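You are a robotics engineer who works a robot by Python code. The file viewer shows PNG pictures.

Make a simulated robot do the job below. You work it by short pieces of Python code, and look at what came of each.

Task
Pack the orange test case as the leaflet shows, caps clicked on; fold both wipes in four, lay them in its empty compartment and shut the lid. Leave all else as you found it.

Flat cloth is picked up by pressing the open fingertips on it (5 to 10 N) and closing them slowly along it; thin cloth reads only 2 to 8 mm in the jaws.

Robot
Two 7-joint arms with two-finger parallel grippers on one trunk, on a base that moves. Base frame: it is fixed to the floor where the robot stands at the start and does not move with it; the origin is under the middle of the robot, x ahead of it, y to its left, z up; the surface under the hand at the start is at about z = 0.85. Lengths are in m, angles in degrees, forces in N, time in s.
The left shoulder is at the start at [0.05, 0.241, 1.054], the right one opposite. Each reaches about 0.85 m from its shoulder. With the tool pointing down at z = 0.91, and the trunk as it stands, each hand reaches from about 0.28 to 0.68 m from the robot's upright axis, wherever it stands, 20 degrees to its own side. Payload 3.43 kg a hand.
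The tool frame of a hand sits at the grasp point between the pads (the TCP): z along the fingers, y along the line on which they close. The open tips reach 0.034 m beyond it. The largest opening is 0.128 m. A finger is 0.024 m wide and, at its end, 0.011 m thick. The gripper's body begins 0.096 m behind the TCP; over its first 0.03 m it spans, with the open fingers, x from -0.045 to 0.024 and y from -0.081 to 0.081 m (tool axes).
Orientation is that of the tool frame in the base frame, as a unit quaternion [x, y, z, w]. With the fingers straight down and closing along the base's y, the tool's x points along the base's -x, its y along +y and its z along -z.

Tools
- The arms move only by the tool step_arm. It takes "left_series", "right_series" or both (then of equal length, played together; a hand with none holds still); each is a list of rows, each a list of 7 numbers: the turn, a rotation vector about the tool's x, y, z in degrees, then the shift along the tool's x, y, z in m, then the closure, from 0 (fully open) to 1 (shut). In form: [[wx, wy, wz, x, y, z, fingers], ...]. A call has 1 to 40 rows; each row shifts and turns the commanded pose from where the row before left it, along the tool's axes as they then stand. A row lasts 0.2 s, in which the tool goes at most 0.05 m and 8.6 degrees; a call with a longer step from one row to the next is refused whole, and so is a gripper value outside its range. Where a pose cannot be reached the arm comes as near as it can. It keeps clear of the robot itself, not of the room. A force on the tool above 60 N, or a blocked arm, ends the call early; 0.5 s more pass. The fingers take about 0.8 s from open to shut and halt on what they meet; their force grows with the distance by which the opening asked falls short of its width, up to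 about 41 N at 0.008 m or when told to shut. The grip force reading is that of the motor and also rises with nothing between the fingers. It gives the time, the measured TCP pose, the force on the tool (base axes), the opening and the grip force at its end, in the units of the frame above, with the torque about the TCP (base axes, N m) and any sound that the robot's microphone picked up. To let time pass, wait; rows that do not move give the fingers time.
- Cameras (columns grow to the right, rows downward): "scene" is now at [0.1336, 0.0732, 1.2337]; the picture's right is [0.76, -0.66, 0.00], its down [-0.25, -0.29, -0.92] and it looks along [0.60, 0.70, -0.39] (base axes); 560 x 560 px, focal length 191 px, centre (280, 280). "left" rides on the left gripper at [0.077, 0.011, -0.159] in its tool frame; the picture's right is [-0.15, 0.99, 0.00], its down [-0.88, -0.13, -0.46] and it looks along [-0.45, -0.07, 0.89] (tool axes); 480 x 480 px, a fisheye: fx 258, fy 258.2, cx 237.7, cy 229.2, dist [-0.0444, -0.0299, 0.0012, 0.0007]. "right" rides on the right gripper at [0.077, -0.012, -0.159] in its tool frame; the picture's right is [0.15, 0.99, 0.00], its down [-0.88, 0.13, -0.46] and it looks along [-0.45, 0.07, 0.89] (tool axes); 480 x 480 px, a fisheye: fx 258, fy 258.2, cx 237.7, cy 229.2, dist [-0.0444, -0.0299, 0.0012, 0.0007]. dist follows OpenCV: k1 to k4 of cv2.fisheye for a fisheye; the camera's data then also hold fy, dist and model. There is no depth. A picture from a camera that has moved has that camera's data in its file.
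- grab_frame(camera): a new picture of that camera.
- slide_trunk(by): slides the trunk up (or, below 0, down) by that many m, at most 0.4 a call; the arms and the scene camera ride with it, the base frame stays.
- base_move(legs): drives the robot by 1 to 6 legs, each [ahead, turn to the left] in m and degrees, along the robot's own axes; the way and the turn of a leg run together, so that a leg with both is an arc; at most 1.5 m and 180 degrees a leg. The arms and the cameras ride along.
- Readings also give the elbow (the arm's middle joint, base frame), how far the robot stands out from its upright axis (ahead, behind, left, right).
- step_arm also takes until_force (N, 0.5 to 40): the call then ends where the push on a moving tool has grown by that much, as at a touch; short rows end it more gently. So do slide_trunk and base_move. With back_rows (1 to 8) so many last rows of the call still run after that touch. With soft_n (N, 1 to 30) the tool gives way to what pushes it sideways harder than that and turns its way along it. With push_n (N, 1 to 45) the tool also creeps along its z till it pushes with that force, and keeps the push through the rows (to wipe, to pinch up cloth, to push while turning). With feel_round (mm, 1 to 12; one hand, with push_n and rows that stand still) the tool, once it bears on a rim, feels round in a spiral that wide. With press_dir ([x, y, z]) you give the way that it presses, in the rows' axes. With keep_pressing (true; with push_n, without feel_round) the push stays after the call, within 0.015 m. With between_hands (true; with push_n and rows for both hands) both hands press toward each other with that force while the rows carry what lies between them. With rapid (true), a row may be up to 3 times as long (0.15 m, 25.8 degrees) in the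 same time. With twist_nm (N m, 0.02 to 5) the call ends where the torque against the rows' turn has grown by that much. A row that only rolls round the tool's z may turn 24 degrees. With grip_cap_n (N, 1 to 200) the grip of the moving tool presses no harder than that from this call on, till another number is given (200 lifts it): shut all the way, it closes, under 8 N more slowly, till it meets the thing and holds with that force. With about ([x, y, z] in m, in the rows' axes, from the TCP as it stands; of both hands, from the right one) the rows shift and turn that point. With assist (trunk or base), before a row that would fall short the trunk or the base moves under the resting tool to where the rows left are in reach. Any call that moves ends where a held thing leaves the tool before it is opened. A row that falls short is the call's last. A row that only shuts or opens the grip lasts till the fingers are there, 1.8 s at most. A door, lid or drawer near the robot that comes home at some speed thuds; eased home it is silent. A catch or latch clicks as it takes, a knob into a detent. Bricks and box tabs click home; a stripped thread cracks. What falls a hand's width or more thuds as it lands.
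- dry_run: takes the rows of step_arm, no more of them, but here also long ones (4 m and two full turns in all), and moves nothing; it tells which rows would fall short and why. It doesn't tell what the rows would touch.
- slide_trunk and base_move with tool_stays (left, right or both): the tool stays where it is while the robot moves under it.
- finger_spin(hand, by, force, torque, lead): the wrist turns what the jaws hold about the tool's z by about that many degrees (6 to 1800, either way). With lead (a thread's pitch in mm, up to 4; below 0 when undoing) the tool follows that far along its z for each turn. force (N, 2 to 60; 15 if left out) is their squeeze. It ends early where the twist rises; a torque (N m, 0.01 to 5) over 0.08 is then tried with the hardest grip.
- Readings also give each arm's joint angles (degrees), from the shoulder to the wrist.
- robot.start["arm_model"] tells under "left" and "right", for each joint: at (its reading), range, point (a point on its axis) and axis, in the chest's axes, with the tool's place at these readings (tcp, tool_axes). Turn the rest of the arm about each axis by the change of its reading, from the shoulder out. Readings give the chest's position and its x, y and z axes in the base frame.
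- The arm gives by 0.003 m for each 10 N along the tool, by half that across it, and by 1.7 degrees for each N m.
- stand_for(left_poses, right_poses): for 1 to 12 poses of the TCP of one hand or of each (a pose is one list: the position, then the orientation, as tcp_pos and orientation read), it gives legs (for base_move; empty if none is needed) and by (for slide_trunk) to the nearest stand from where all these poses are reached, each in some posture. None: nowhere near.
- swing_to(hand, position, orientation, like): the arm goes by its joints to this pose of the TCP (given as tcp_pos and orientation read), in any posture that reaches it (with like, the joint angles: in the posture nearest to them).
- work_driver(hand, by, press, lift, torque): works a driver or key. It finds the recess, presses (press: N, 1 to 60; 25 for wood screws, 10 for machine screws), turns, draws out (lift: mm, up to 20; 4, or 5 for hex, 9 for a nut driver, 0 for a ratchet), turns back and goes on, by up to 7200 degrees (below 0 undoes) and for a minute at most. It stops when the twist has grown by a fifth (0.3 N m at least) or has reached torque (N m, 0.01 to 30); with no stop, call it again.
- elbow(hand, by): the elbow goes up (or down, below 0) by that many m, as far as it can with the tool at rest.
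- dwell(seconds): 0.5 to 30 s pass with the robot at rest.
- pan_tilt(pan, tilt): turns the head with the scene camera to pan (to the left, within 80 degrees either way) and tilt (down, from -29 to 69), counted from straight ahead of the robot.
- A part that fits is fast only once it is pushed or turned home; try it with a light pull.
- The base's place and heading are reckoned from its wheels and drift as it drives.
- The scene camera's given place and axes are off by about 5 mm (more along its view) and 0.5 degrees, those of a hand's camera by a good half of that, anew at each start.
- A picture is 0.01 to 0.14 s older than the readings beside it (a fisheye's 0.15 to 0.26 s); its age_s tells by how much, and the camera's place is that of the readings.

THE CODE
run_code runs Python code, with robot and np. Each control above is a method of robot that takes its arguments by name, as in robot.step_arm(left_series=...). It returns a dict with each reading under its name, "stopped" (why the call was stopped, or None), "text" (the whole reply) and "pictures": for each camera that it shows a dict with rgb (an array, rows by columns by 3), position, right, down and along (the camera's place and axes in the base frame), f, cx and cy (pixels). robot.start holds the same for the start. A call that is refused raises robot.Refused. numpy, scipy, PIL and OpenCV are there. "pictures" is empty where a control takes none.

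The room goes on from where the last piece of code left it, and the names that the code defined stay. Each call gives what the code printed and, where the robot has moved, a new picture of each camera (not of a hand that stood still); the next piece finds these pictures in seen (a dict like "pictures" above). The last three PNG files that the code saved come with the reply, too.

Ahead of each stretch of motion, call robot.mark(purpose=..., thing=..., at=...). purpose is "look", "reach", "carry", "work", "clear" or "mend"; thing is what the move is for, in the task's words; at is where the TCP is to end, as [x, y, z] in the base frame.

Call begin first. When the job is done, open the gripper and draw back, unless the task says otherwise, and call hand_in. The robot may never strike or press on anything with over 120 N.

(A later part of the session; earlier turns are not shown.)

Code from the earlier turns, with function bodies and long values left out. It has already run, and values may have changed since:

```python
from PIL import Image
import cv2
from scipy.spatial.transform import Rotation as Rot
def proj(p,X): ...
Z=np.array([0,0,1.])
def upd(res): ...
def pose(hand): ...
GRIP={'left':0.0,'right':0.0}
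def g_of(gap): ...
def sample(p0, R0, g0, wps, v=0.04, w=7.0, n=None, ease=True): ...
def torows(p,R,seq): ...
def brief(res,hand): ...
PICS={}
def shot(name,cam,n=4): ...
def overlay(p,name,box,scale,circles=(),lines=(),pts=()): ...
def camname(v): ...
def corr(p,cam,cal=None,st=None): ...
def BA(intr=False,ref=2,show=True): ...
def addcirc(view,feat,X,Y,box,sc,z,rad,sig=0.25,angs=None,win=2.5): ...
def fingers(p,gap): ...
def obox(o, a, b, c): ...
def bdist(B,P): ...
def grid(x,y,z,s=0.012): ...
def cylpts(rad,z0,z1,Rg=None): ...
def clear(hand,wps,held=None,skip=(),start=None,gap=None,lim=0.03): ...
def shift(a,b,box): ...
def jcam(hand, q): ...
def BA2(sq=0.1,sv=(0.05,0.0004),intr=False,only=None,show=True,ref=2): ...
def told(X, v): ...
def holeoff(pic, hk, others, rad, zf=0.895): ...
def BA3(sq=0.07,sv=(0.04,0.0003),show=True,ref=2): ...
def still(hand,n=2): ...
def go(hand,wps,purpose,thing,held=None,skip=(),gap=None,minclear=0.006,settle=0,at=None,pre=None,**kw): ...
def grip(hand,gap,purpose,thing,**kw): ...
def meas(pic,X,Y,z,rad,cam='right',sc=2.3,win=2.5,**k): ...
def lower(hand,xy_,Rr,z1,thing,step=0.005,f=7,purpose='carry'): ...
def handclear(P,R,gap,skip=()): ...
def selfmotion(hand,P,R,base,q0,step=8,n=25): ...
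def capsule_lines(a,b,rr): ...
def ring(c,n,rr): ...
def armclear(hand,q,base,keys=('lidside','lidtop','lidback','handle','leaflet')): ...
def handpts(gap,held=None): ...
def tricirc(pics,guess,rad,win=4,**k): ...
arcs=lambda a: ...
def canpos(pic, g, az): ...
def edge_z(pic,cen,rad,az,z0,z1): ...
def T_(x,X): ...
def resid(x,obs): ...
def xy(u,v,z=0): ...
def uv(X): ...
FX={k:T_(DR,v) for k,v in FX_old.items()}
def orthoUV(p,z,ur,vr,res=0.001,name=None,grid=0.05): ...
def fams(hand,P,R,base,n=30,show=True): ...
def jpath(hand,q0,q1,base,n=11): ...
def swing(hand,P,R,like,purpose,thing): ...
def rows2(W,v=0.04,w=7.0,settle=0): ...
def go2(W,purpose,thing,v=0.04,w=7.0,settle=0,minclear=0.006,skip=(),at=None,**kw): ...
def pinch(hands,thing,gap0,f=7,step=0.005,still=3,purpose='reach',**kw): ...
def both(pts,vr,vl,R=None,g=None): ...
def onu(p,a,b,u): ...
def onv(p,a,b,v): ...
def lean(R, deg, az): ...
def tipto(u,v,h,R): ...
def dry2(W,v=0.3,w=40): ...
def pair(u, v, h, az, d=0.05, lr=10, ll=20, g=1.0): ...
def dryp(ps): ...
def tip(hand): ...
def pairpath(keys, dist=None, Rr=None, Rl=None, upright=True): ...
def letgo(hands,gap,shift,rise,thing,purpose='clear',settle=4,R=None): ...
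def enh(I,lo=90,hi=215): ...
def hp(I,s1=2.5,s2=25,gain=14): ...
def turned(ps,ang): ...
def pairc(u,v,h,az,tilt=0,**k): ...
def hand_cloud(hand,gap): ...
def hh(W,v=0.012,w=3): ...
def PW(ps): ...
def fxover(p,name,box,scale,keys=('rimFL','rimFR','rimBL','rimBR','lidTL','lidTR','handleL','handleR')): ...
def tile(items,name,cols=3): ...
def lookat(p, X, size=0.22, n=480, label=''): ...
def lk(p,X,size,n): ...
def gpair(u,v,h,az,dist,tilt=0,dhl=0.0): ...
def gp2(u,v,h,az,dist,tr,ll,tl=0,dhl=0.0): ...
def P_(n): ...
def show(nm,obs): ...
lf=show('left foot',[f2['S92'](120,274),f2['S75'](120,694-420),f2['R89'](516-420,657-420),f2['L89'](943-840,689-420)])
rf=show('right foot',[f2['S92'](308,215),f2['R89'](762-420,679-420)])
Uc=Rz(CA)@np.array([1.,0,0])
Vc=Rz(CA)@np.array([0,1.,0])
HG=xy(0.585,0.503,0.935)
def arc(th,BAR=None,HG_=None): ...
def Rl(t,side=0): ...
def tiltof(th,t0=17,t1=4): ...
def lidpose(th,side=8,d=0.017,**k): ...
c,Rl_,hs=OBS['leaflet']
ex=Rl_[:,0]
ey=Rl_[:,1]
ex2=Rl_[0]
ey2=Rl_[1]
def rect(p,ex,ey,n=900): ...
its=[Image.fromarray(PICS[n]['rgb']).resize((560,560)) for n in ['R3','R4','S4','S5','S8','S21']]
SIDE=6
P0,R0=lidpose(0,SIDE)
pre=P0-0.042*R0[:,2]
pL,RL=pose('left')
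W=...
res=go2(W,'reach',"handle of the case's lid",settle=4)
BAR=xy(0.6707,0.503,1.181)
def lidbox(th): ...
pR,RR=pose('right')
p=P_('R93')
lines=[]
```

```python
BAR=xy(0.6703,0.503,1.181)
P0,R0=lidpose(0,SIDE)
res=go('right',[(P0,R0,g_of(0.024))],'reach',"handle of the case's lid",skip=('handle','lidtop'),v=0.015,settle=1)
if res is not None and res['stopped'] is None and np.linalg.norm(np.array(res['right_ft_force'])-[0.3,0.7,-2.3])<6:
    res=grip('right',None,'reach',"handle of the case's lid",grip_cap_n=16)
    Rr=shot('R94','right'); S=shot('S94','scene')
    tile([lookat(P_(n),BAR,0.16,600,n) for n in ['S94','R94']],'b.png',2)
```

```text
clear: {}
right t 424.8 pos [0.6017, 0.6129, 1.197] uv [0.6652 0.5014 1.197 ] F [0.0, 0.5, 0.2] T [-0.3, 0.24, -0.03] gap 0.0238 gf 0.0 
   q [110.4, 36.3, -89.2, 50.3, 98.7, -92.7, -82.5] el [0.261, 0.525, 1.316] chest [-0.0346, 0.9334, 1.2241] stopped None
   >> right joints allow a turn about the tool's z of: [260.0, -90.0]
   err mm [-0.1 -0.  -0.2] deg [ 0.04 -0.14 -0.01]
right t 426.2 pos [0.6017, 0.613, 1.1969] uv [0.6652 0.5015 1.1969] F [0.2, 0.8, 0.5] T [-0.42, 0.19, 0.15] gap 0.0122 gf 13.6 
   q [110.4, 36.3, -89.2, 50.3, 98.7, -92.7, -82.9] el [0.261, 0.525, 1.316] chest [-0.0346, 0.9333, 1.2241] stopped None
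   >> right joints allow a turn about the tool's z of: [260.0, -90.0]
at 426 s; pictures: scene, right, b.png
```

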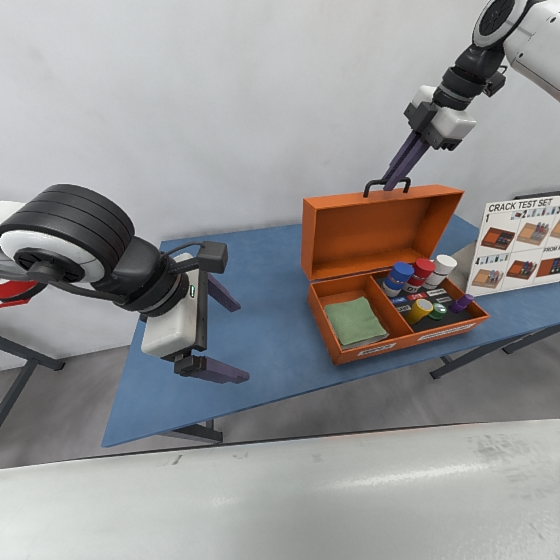

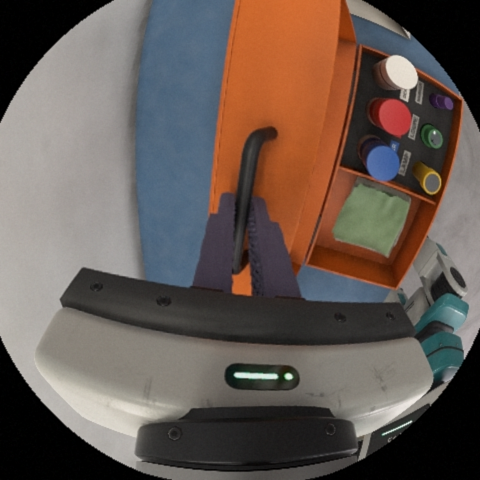

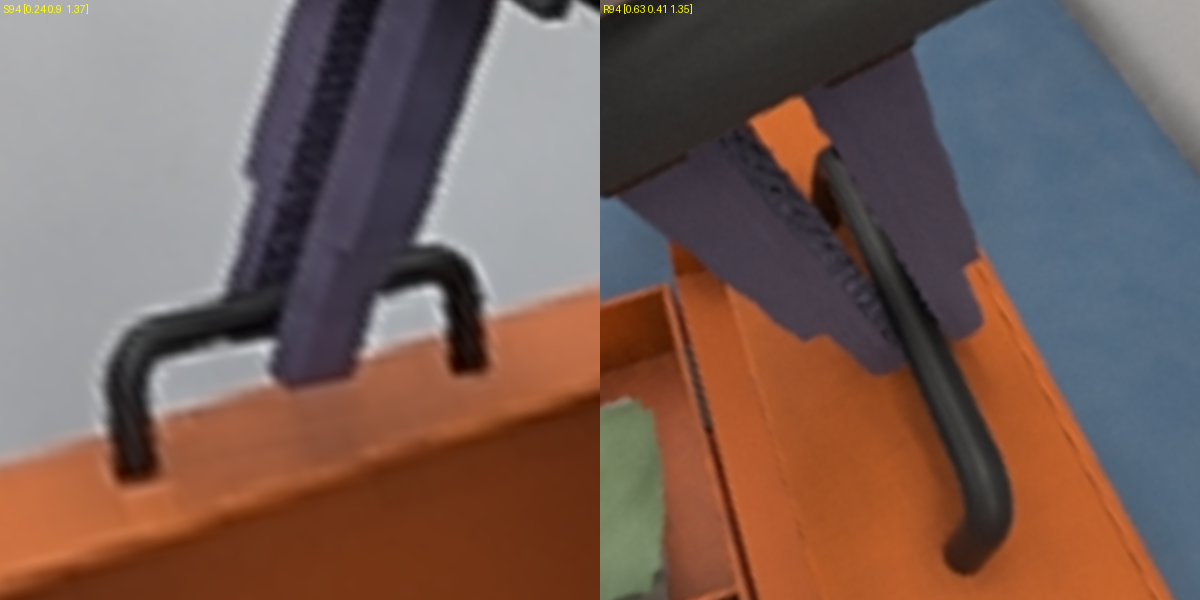

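```python
LID={'th':0.0}
def arcgo(th1,n,prof='both',settle=3,**kw):
    th0=LID['th']; w=np.ones(n)
    if prof in('both','in'): w[0]=0.4; w[1]=0.8
    if prof in('both','out'): w[-1]=0.35; w[-2]=0.7
    ths=th0+(th1-th0)*np.cumsum(w)/w.sum()
    seq=[(*lidpose(t,SIDE),1.0) for t in ths]
    rows=torows(*lidpose(th0,SIDE),seq)
    d=robot.dry_run(right_series=rows)
    if 'every row' not in d['text']: print(d['text']); return None
    robot.mark(purpose='work',thing='lid of the orange test case',at=[float(x) for x in seq[-1][0]])
    res=upd(robot.step_arm(right_series=rows+[[0,0,0,0,0,0,1.0]]*settle,**kw)); LID['th']=th1; brief(res,'right')
    print('err mm',((pose('right')[0]-seq[-1][0])*1000).round(1))
    F=np.array(res.get('right_mean force',res['right_ft_force'])); r=arc(th1)-HG; r/=np.linalg.norm(r); t=np.cross(-Vc,r)
    print('F radial %.1f tangential(closing+) %.1f along hinge %.1f'%(F@r,F@t,F@Vc))
    return res
res=arcgo(45,11)
Rr=shot('R95','right'); S=shot('S95','scene')
tile([lookat(P_(n),arc(45),0.16,600,n) for n in ['S95','R95']],'b.png',2)
```

```text
right t 429.1 pos [0.4063, 0.5815, 1.1857] uv [0.4673 0.5047 1.1857] F [5.1, 1.7, 0.5] T [-0.61, 0.99, 0.22] gap 0.0119 gf 16.5 
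   q [116.9, 68.5, -87.7, 100.1, 105.7, -102.2, -63.8] el [0.133, 0.411, 1.285] chest [-0.0346, 0.9334, 1.2249] stopped None
   >> right joints allow a turn about the tool's z of: [240.0, -110.0]
err mm [-0.8  0.2 -0.1]
F radial -1.7 tangential(closing+) -5.3 along hinge 0.8
at 429 s; pictures: scene, right, b.png
```

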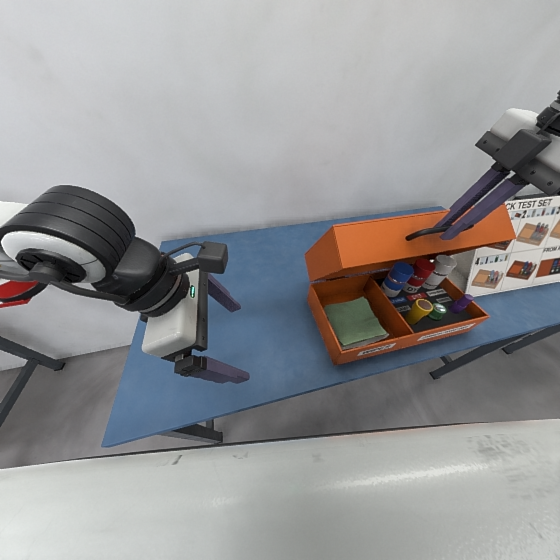

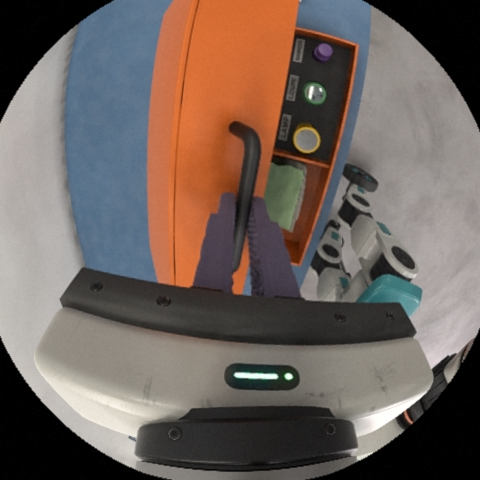

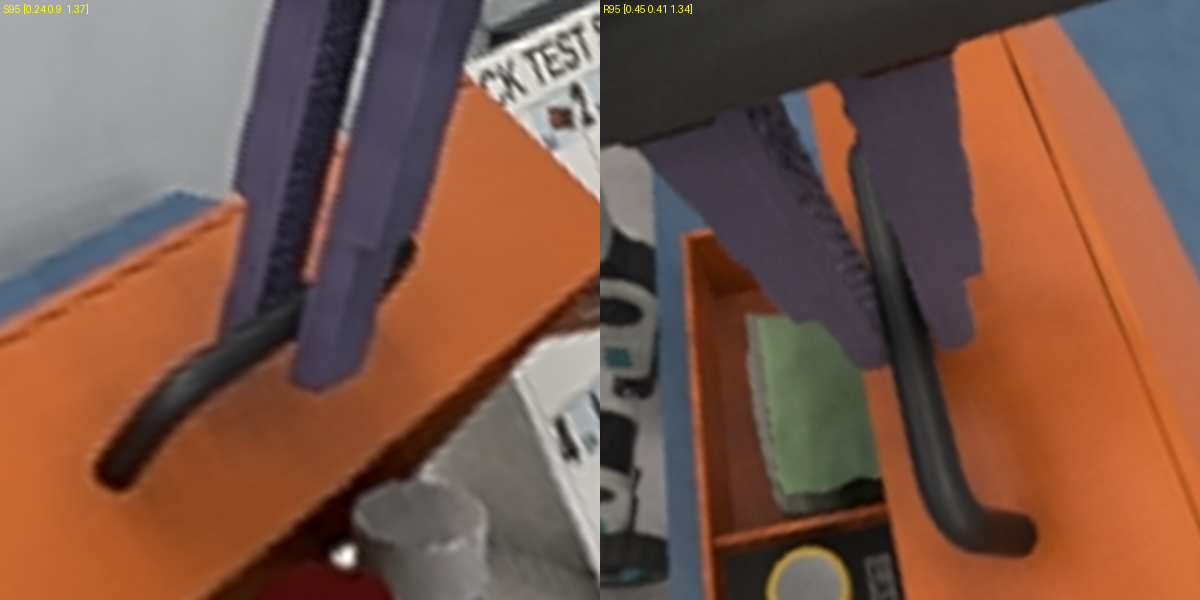

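```python
res=arcgo(93,13)
Rr=shot('R96','right'); S=shot('S96','scene'); Ll=shot('L96','left')
tile([lookat(P_('S96'),xy(0.42,0.62,0.94),0.36,700,'S96'),lookat(P_('R96'),arc(93),0.2,700,'R96')],'b.png',2)
tile([lookat(P_('L96'),xy(0.47,0.72,0.94),0.36,700,'L96')],'c.png',1)
```

```text
right t 432.4 pos [0.2746, 0.5603, 1.0234] uv [0.3339 0.507  1.0234] F [4.7, -0.9, -1.6] T [-0.15, 0.15, 0.4] gap 0.0119 gf 15.7 
   q [108.2, 97.0, -99.5, 130.9, 96.9, -90.5, -65.0] el [-0.001, 0.382, 1.215] chest [-0.0341, 0.9332, 1.2234] stopped None
   >> right joints allow a turn about the tool's z of: [230.0, -100.0]
err mm [ 0.4  0.5 -0.7]
F radial -4.4 tangential(closing+) 0.3 along hinge -1.7
at 432 s; pictures: scene, right, b.png, c.png
```

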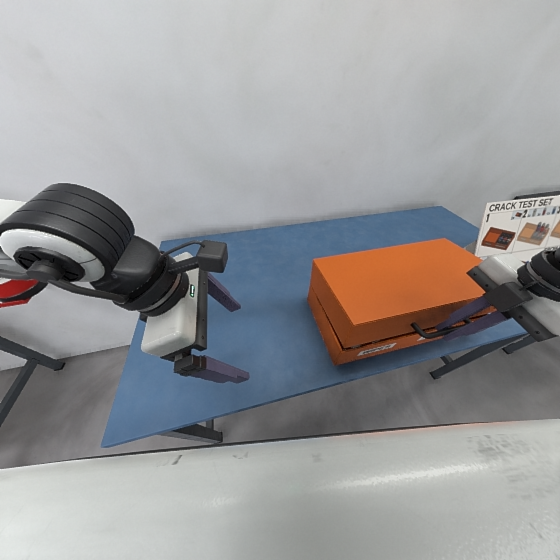

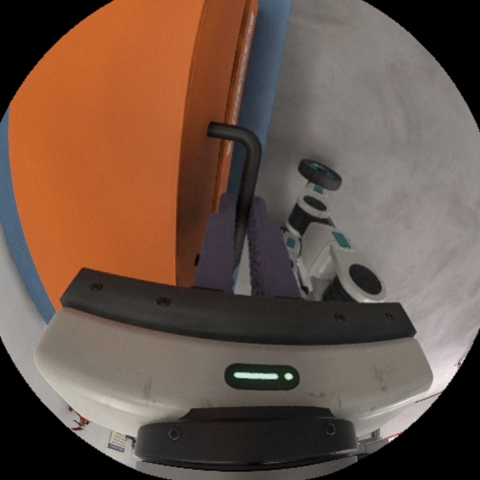

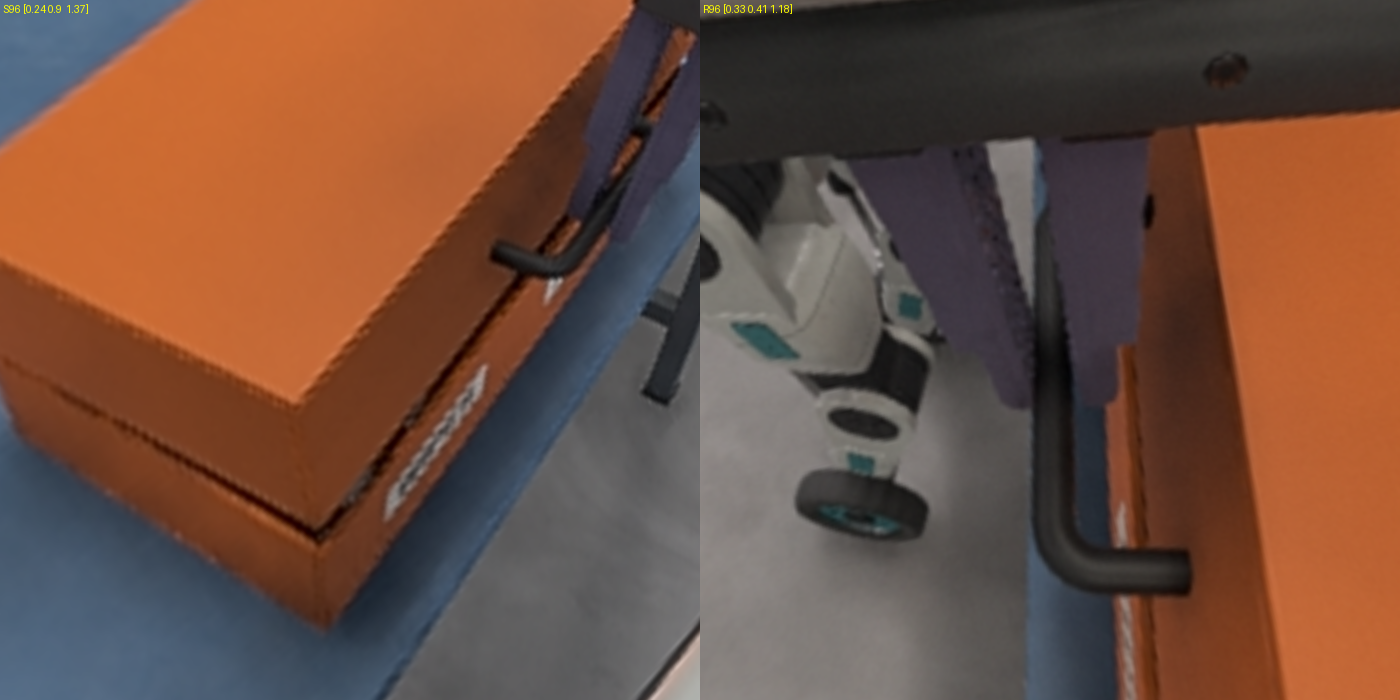

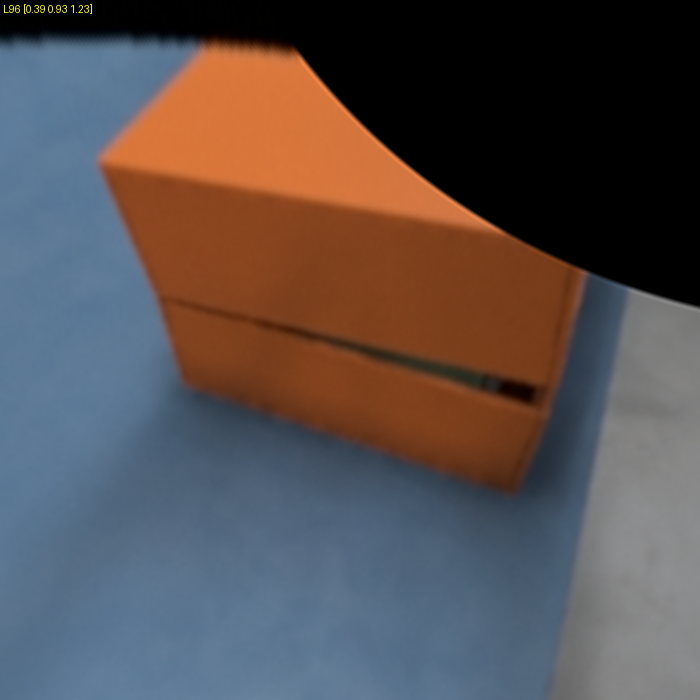

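```python
ths=[94,95.1,96.2,97.2,98.1,98.9,99.6,100.2,100.8,101.4,102.0,102.6,103.2]
seq=[(*lidpose(t,SIDE),1.0) for t in ths]
rows=torows(*lidpose(93,SIDE),seq)
print(robot.dry_run(right_series=rows)['text'])
robot.mark(purpose='work',thing='lid of the orange test case',at=[float(x) for x in lidpose(100.5,SIDE)[0]])
res=upd(robot.step_arm(right_series=rows,until_force=8)); brief(res,'right')
pR,RR=pose('right'); b=pR+0.017*RR[:,2]-HG; b0=BAR-HG
print('angle turned',np.degrees(np.arctan2(b@Z,b@Uc)-np.arctan2(b0@Z,b0@Uc)))
Rr=shot('R97','right'); S=shot('S97','scene'); Ll=shot('L97','left')
tile([lookat(P_('S97'),xy(0.42,0.62,0.94),0.36,700,'S97'),lookat(P_('L97'),xy(0.47,0.72,0.94),0.36,700,'L97')],'b.png',2)
```

```text
every row is in reach
right t 434.7 pos [0.2695, 0.5594, 0.9977] uv [0.3287 0.507  0.9977] F [3.0, -1.2, 1.1] T [-0.05, 0.03, 0.32] gap 0.0119 gf 15.0 
   q [104.5, 97.7, -101.6, 131.3, 93.9, -86.9, -65.8] el [-0.005, 0.382, 1.214] chest [-0.0343, 0.9334, 1.2234] stopped stopped in row 9 (right hand): the force on the tool changed by as much as was asked; the commanded pose now lies on the row's line, as far along as the tool got
   >> right joints allow a turn about the tool's z of: [230.0, -100.0]
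   >> heard: click
   >> stopped in row 9 (right hand): the force on the tool changed by as much as was asked; the commanded pose now lies on the row's line, as far along as the tool got
angle turned 98.92922526983038
at 435 s; pictures: scene, right, b.png
```

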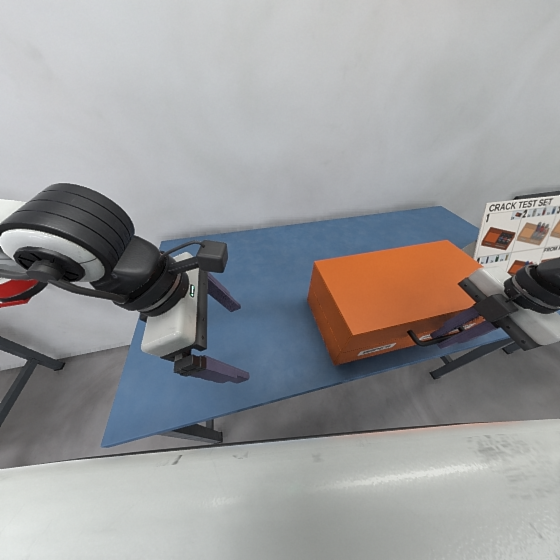

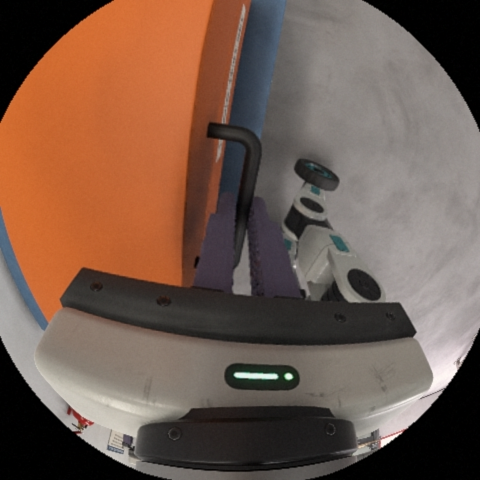

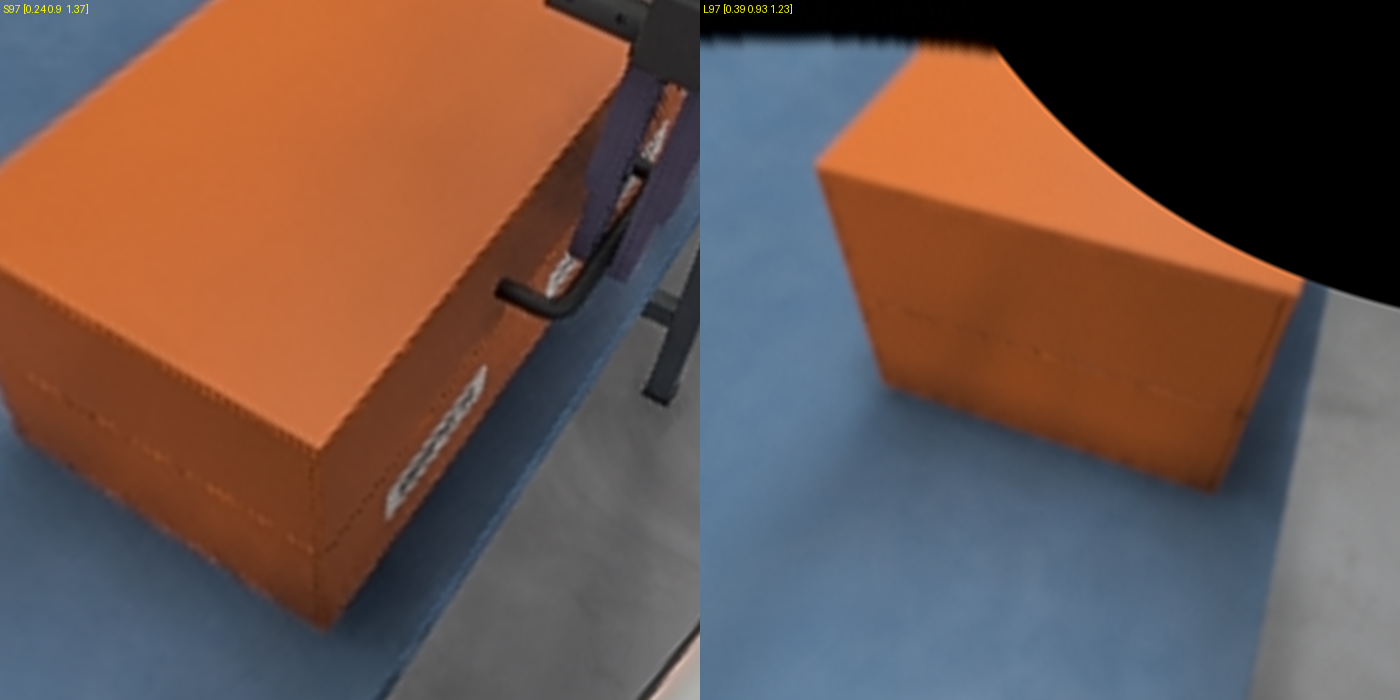

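```python
pR,RR=pose('right')
g1=g_of(0.021)
wps=[(pR-0.035*RR[:,2],RR,g1),(pR-0.085*RR[:,2],RR,g1),(xy(0.32,0.48,1.17),RR,0.0)]
rows,seq=sample(pR,RR,g1,wps,0.03,7)
rows=[[0,0,0,0,0,0,g1]]+rows+[[0,0,0,0,0,0,0.0]]*2
B=lidbox(100.5)[0]
print([round(float(bdist(B,q+handpts(0.128*(1-g))['finger']@S_.T).min()),3) for q,S_,g in seq])
d=robot.dry_run(right_series=rows); print(d['text'])
if 'every row' in d['text']:
    robot.mark(purpose='clear',thing='lid of the orange test case',at=[float(x) for x in wps[-1][0]])
    res=upd(robot.step_arm(right_series=rows[:1])); GRIP['right']=g1; brief(res,'right')
    if res['right_finger_gap']>0.017:
        res=upd(robot.step_arm(right_series=rows[1:],grip_cap_n=200)); GRIP['right']=0.0; brief(res,'right')
    Rr=shot('R98','right'); S=shot('S98','scene'); Ll=shot('L98','left')
    tile([lookat(P_('S98'),xy(0.45,0.52,0.94),0.6,800,'S98'),lookat(P_('L98'),xy(0.47,0.72,0.94),0.36,800,'L98')],'b.png',2)
```

```text
[0.006, 0.011, 0.021, 0.045, 0.074, 0.104, 0.117]
every row is in reach
right t 435.5 pos [0.2674, 0.5596, 0.9975] uv [0.3267 0.5075 0.9975] F [1.3, -1.6, -0.6] T [0.28, 0.27, 0.1] gap 0.0209 gf 0.1 
   q [104.4, 97.7, -101.5, 131.3, 94.2, -87.2, -65.2] el [-0.005, 0.382, 1.214] chest [-0.0345, 0.9333, 1.2234] stopped None
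   >> right joints allow a turn about the tool's z of: [230.0, -100.0]
right t 440.2 pos [0.2645, 0.5306, 1.1703] uv [0.3188 0.4795 1.1703] F [0.4, 0.7, -0.8] T [-0.28, 0.19, 0.06] gap 0.1282 gf 0.1 
   q [27.9, 115.6, -7.2, 117.2, 125.8, -93.3, -77.1] el [-0.028, 0.412, 1.35] chest [-0.035, 0.9326, 1.2238] stopped None
   >> right joints allow a turn about the tool's z of: [270.0, -100.0]
at 440 s; pictures: scene, right, b.png
```

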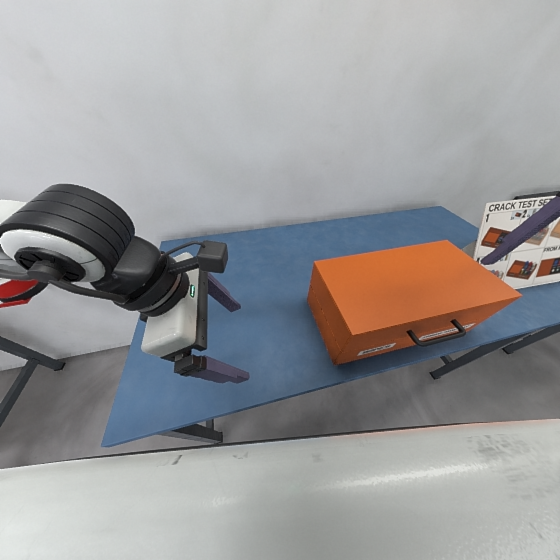

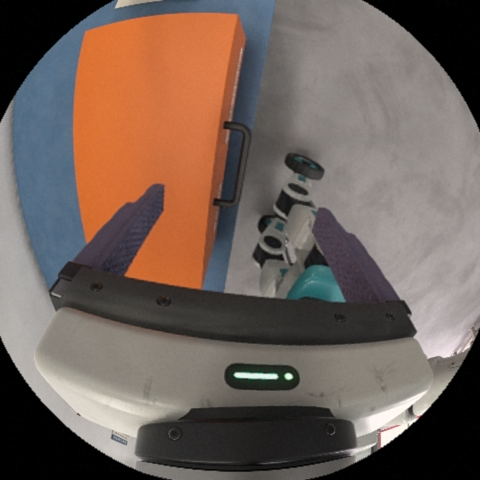

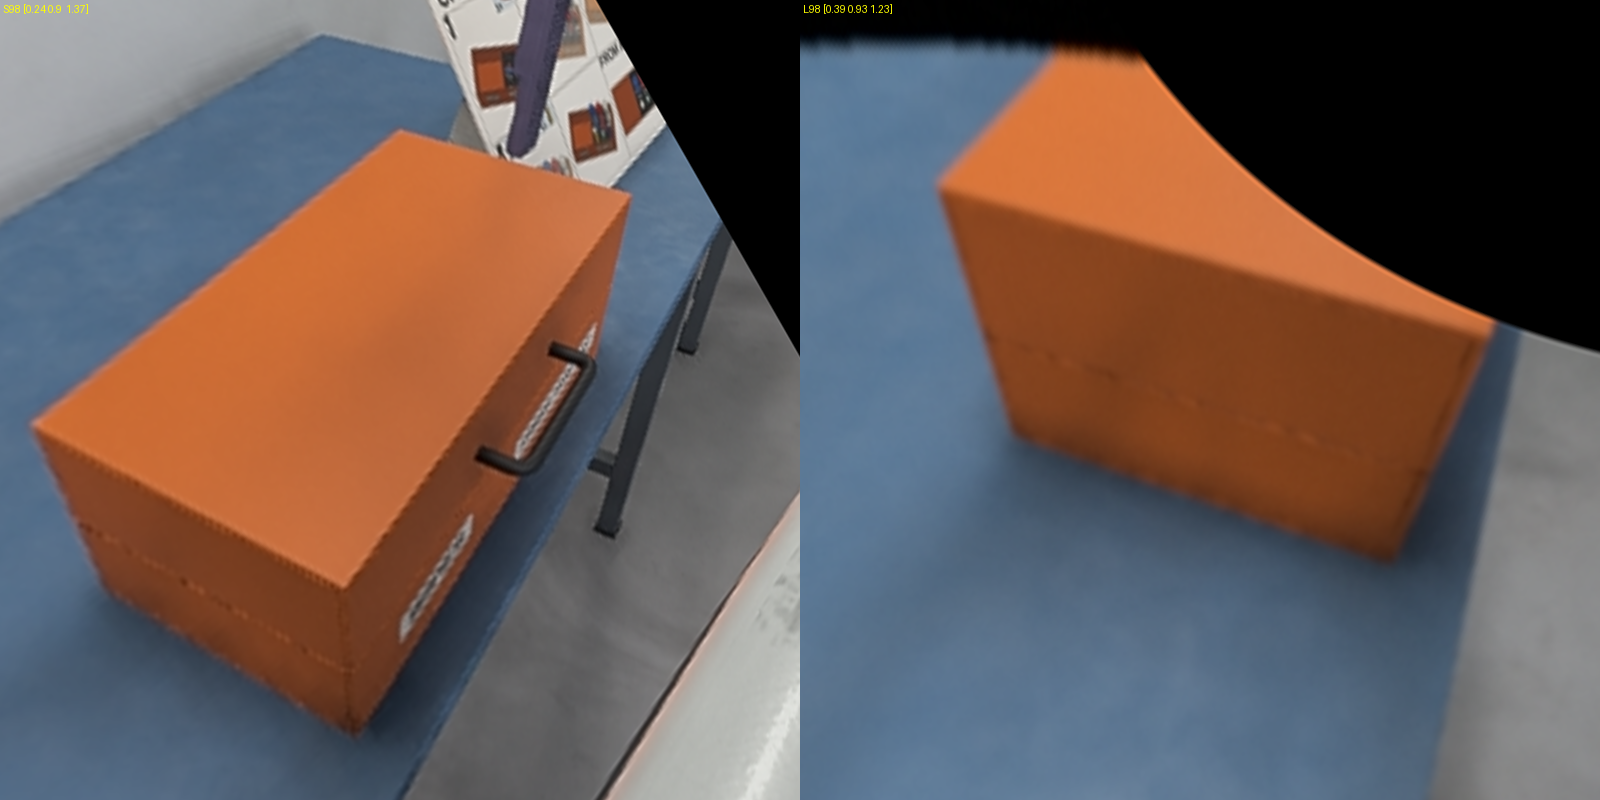

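Request:
hand_in()

```text
Handed in.
```

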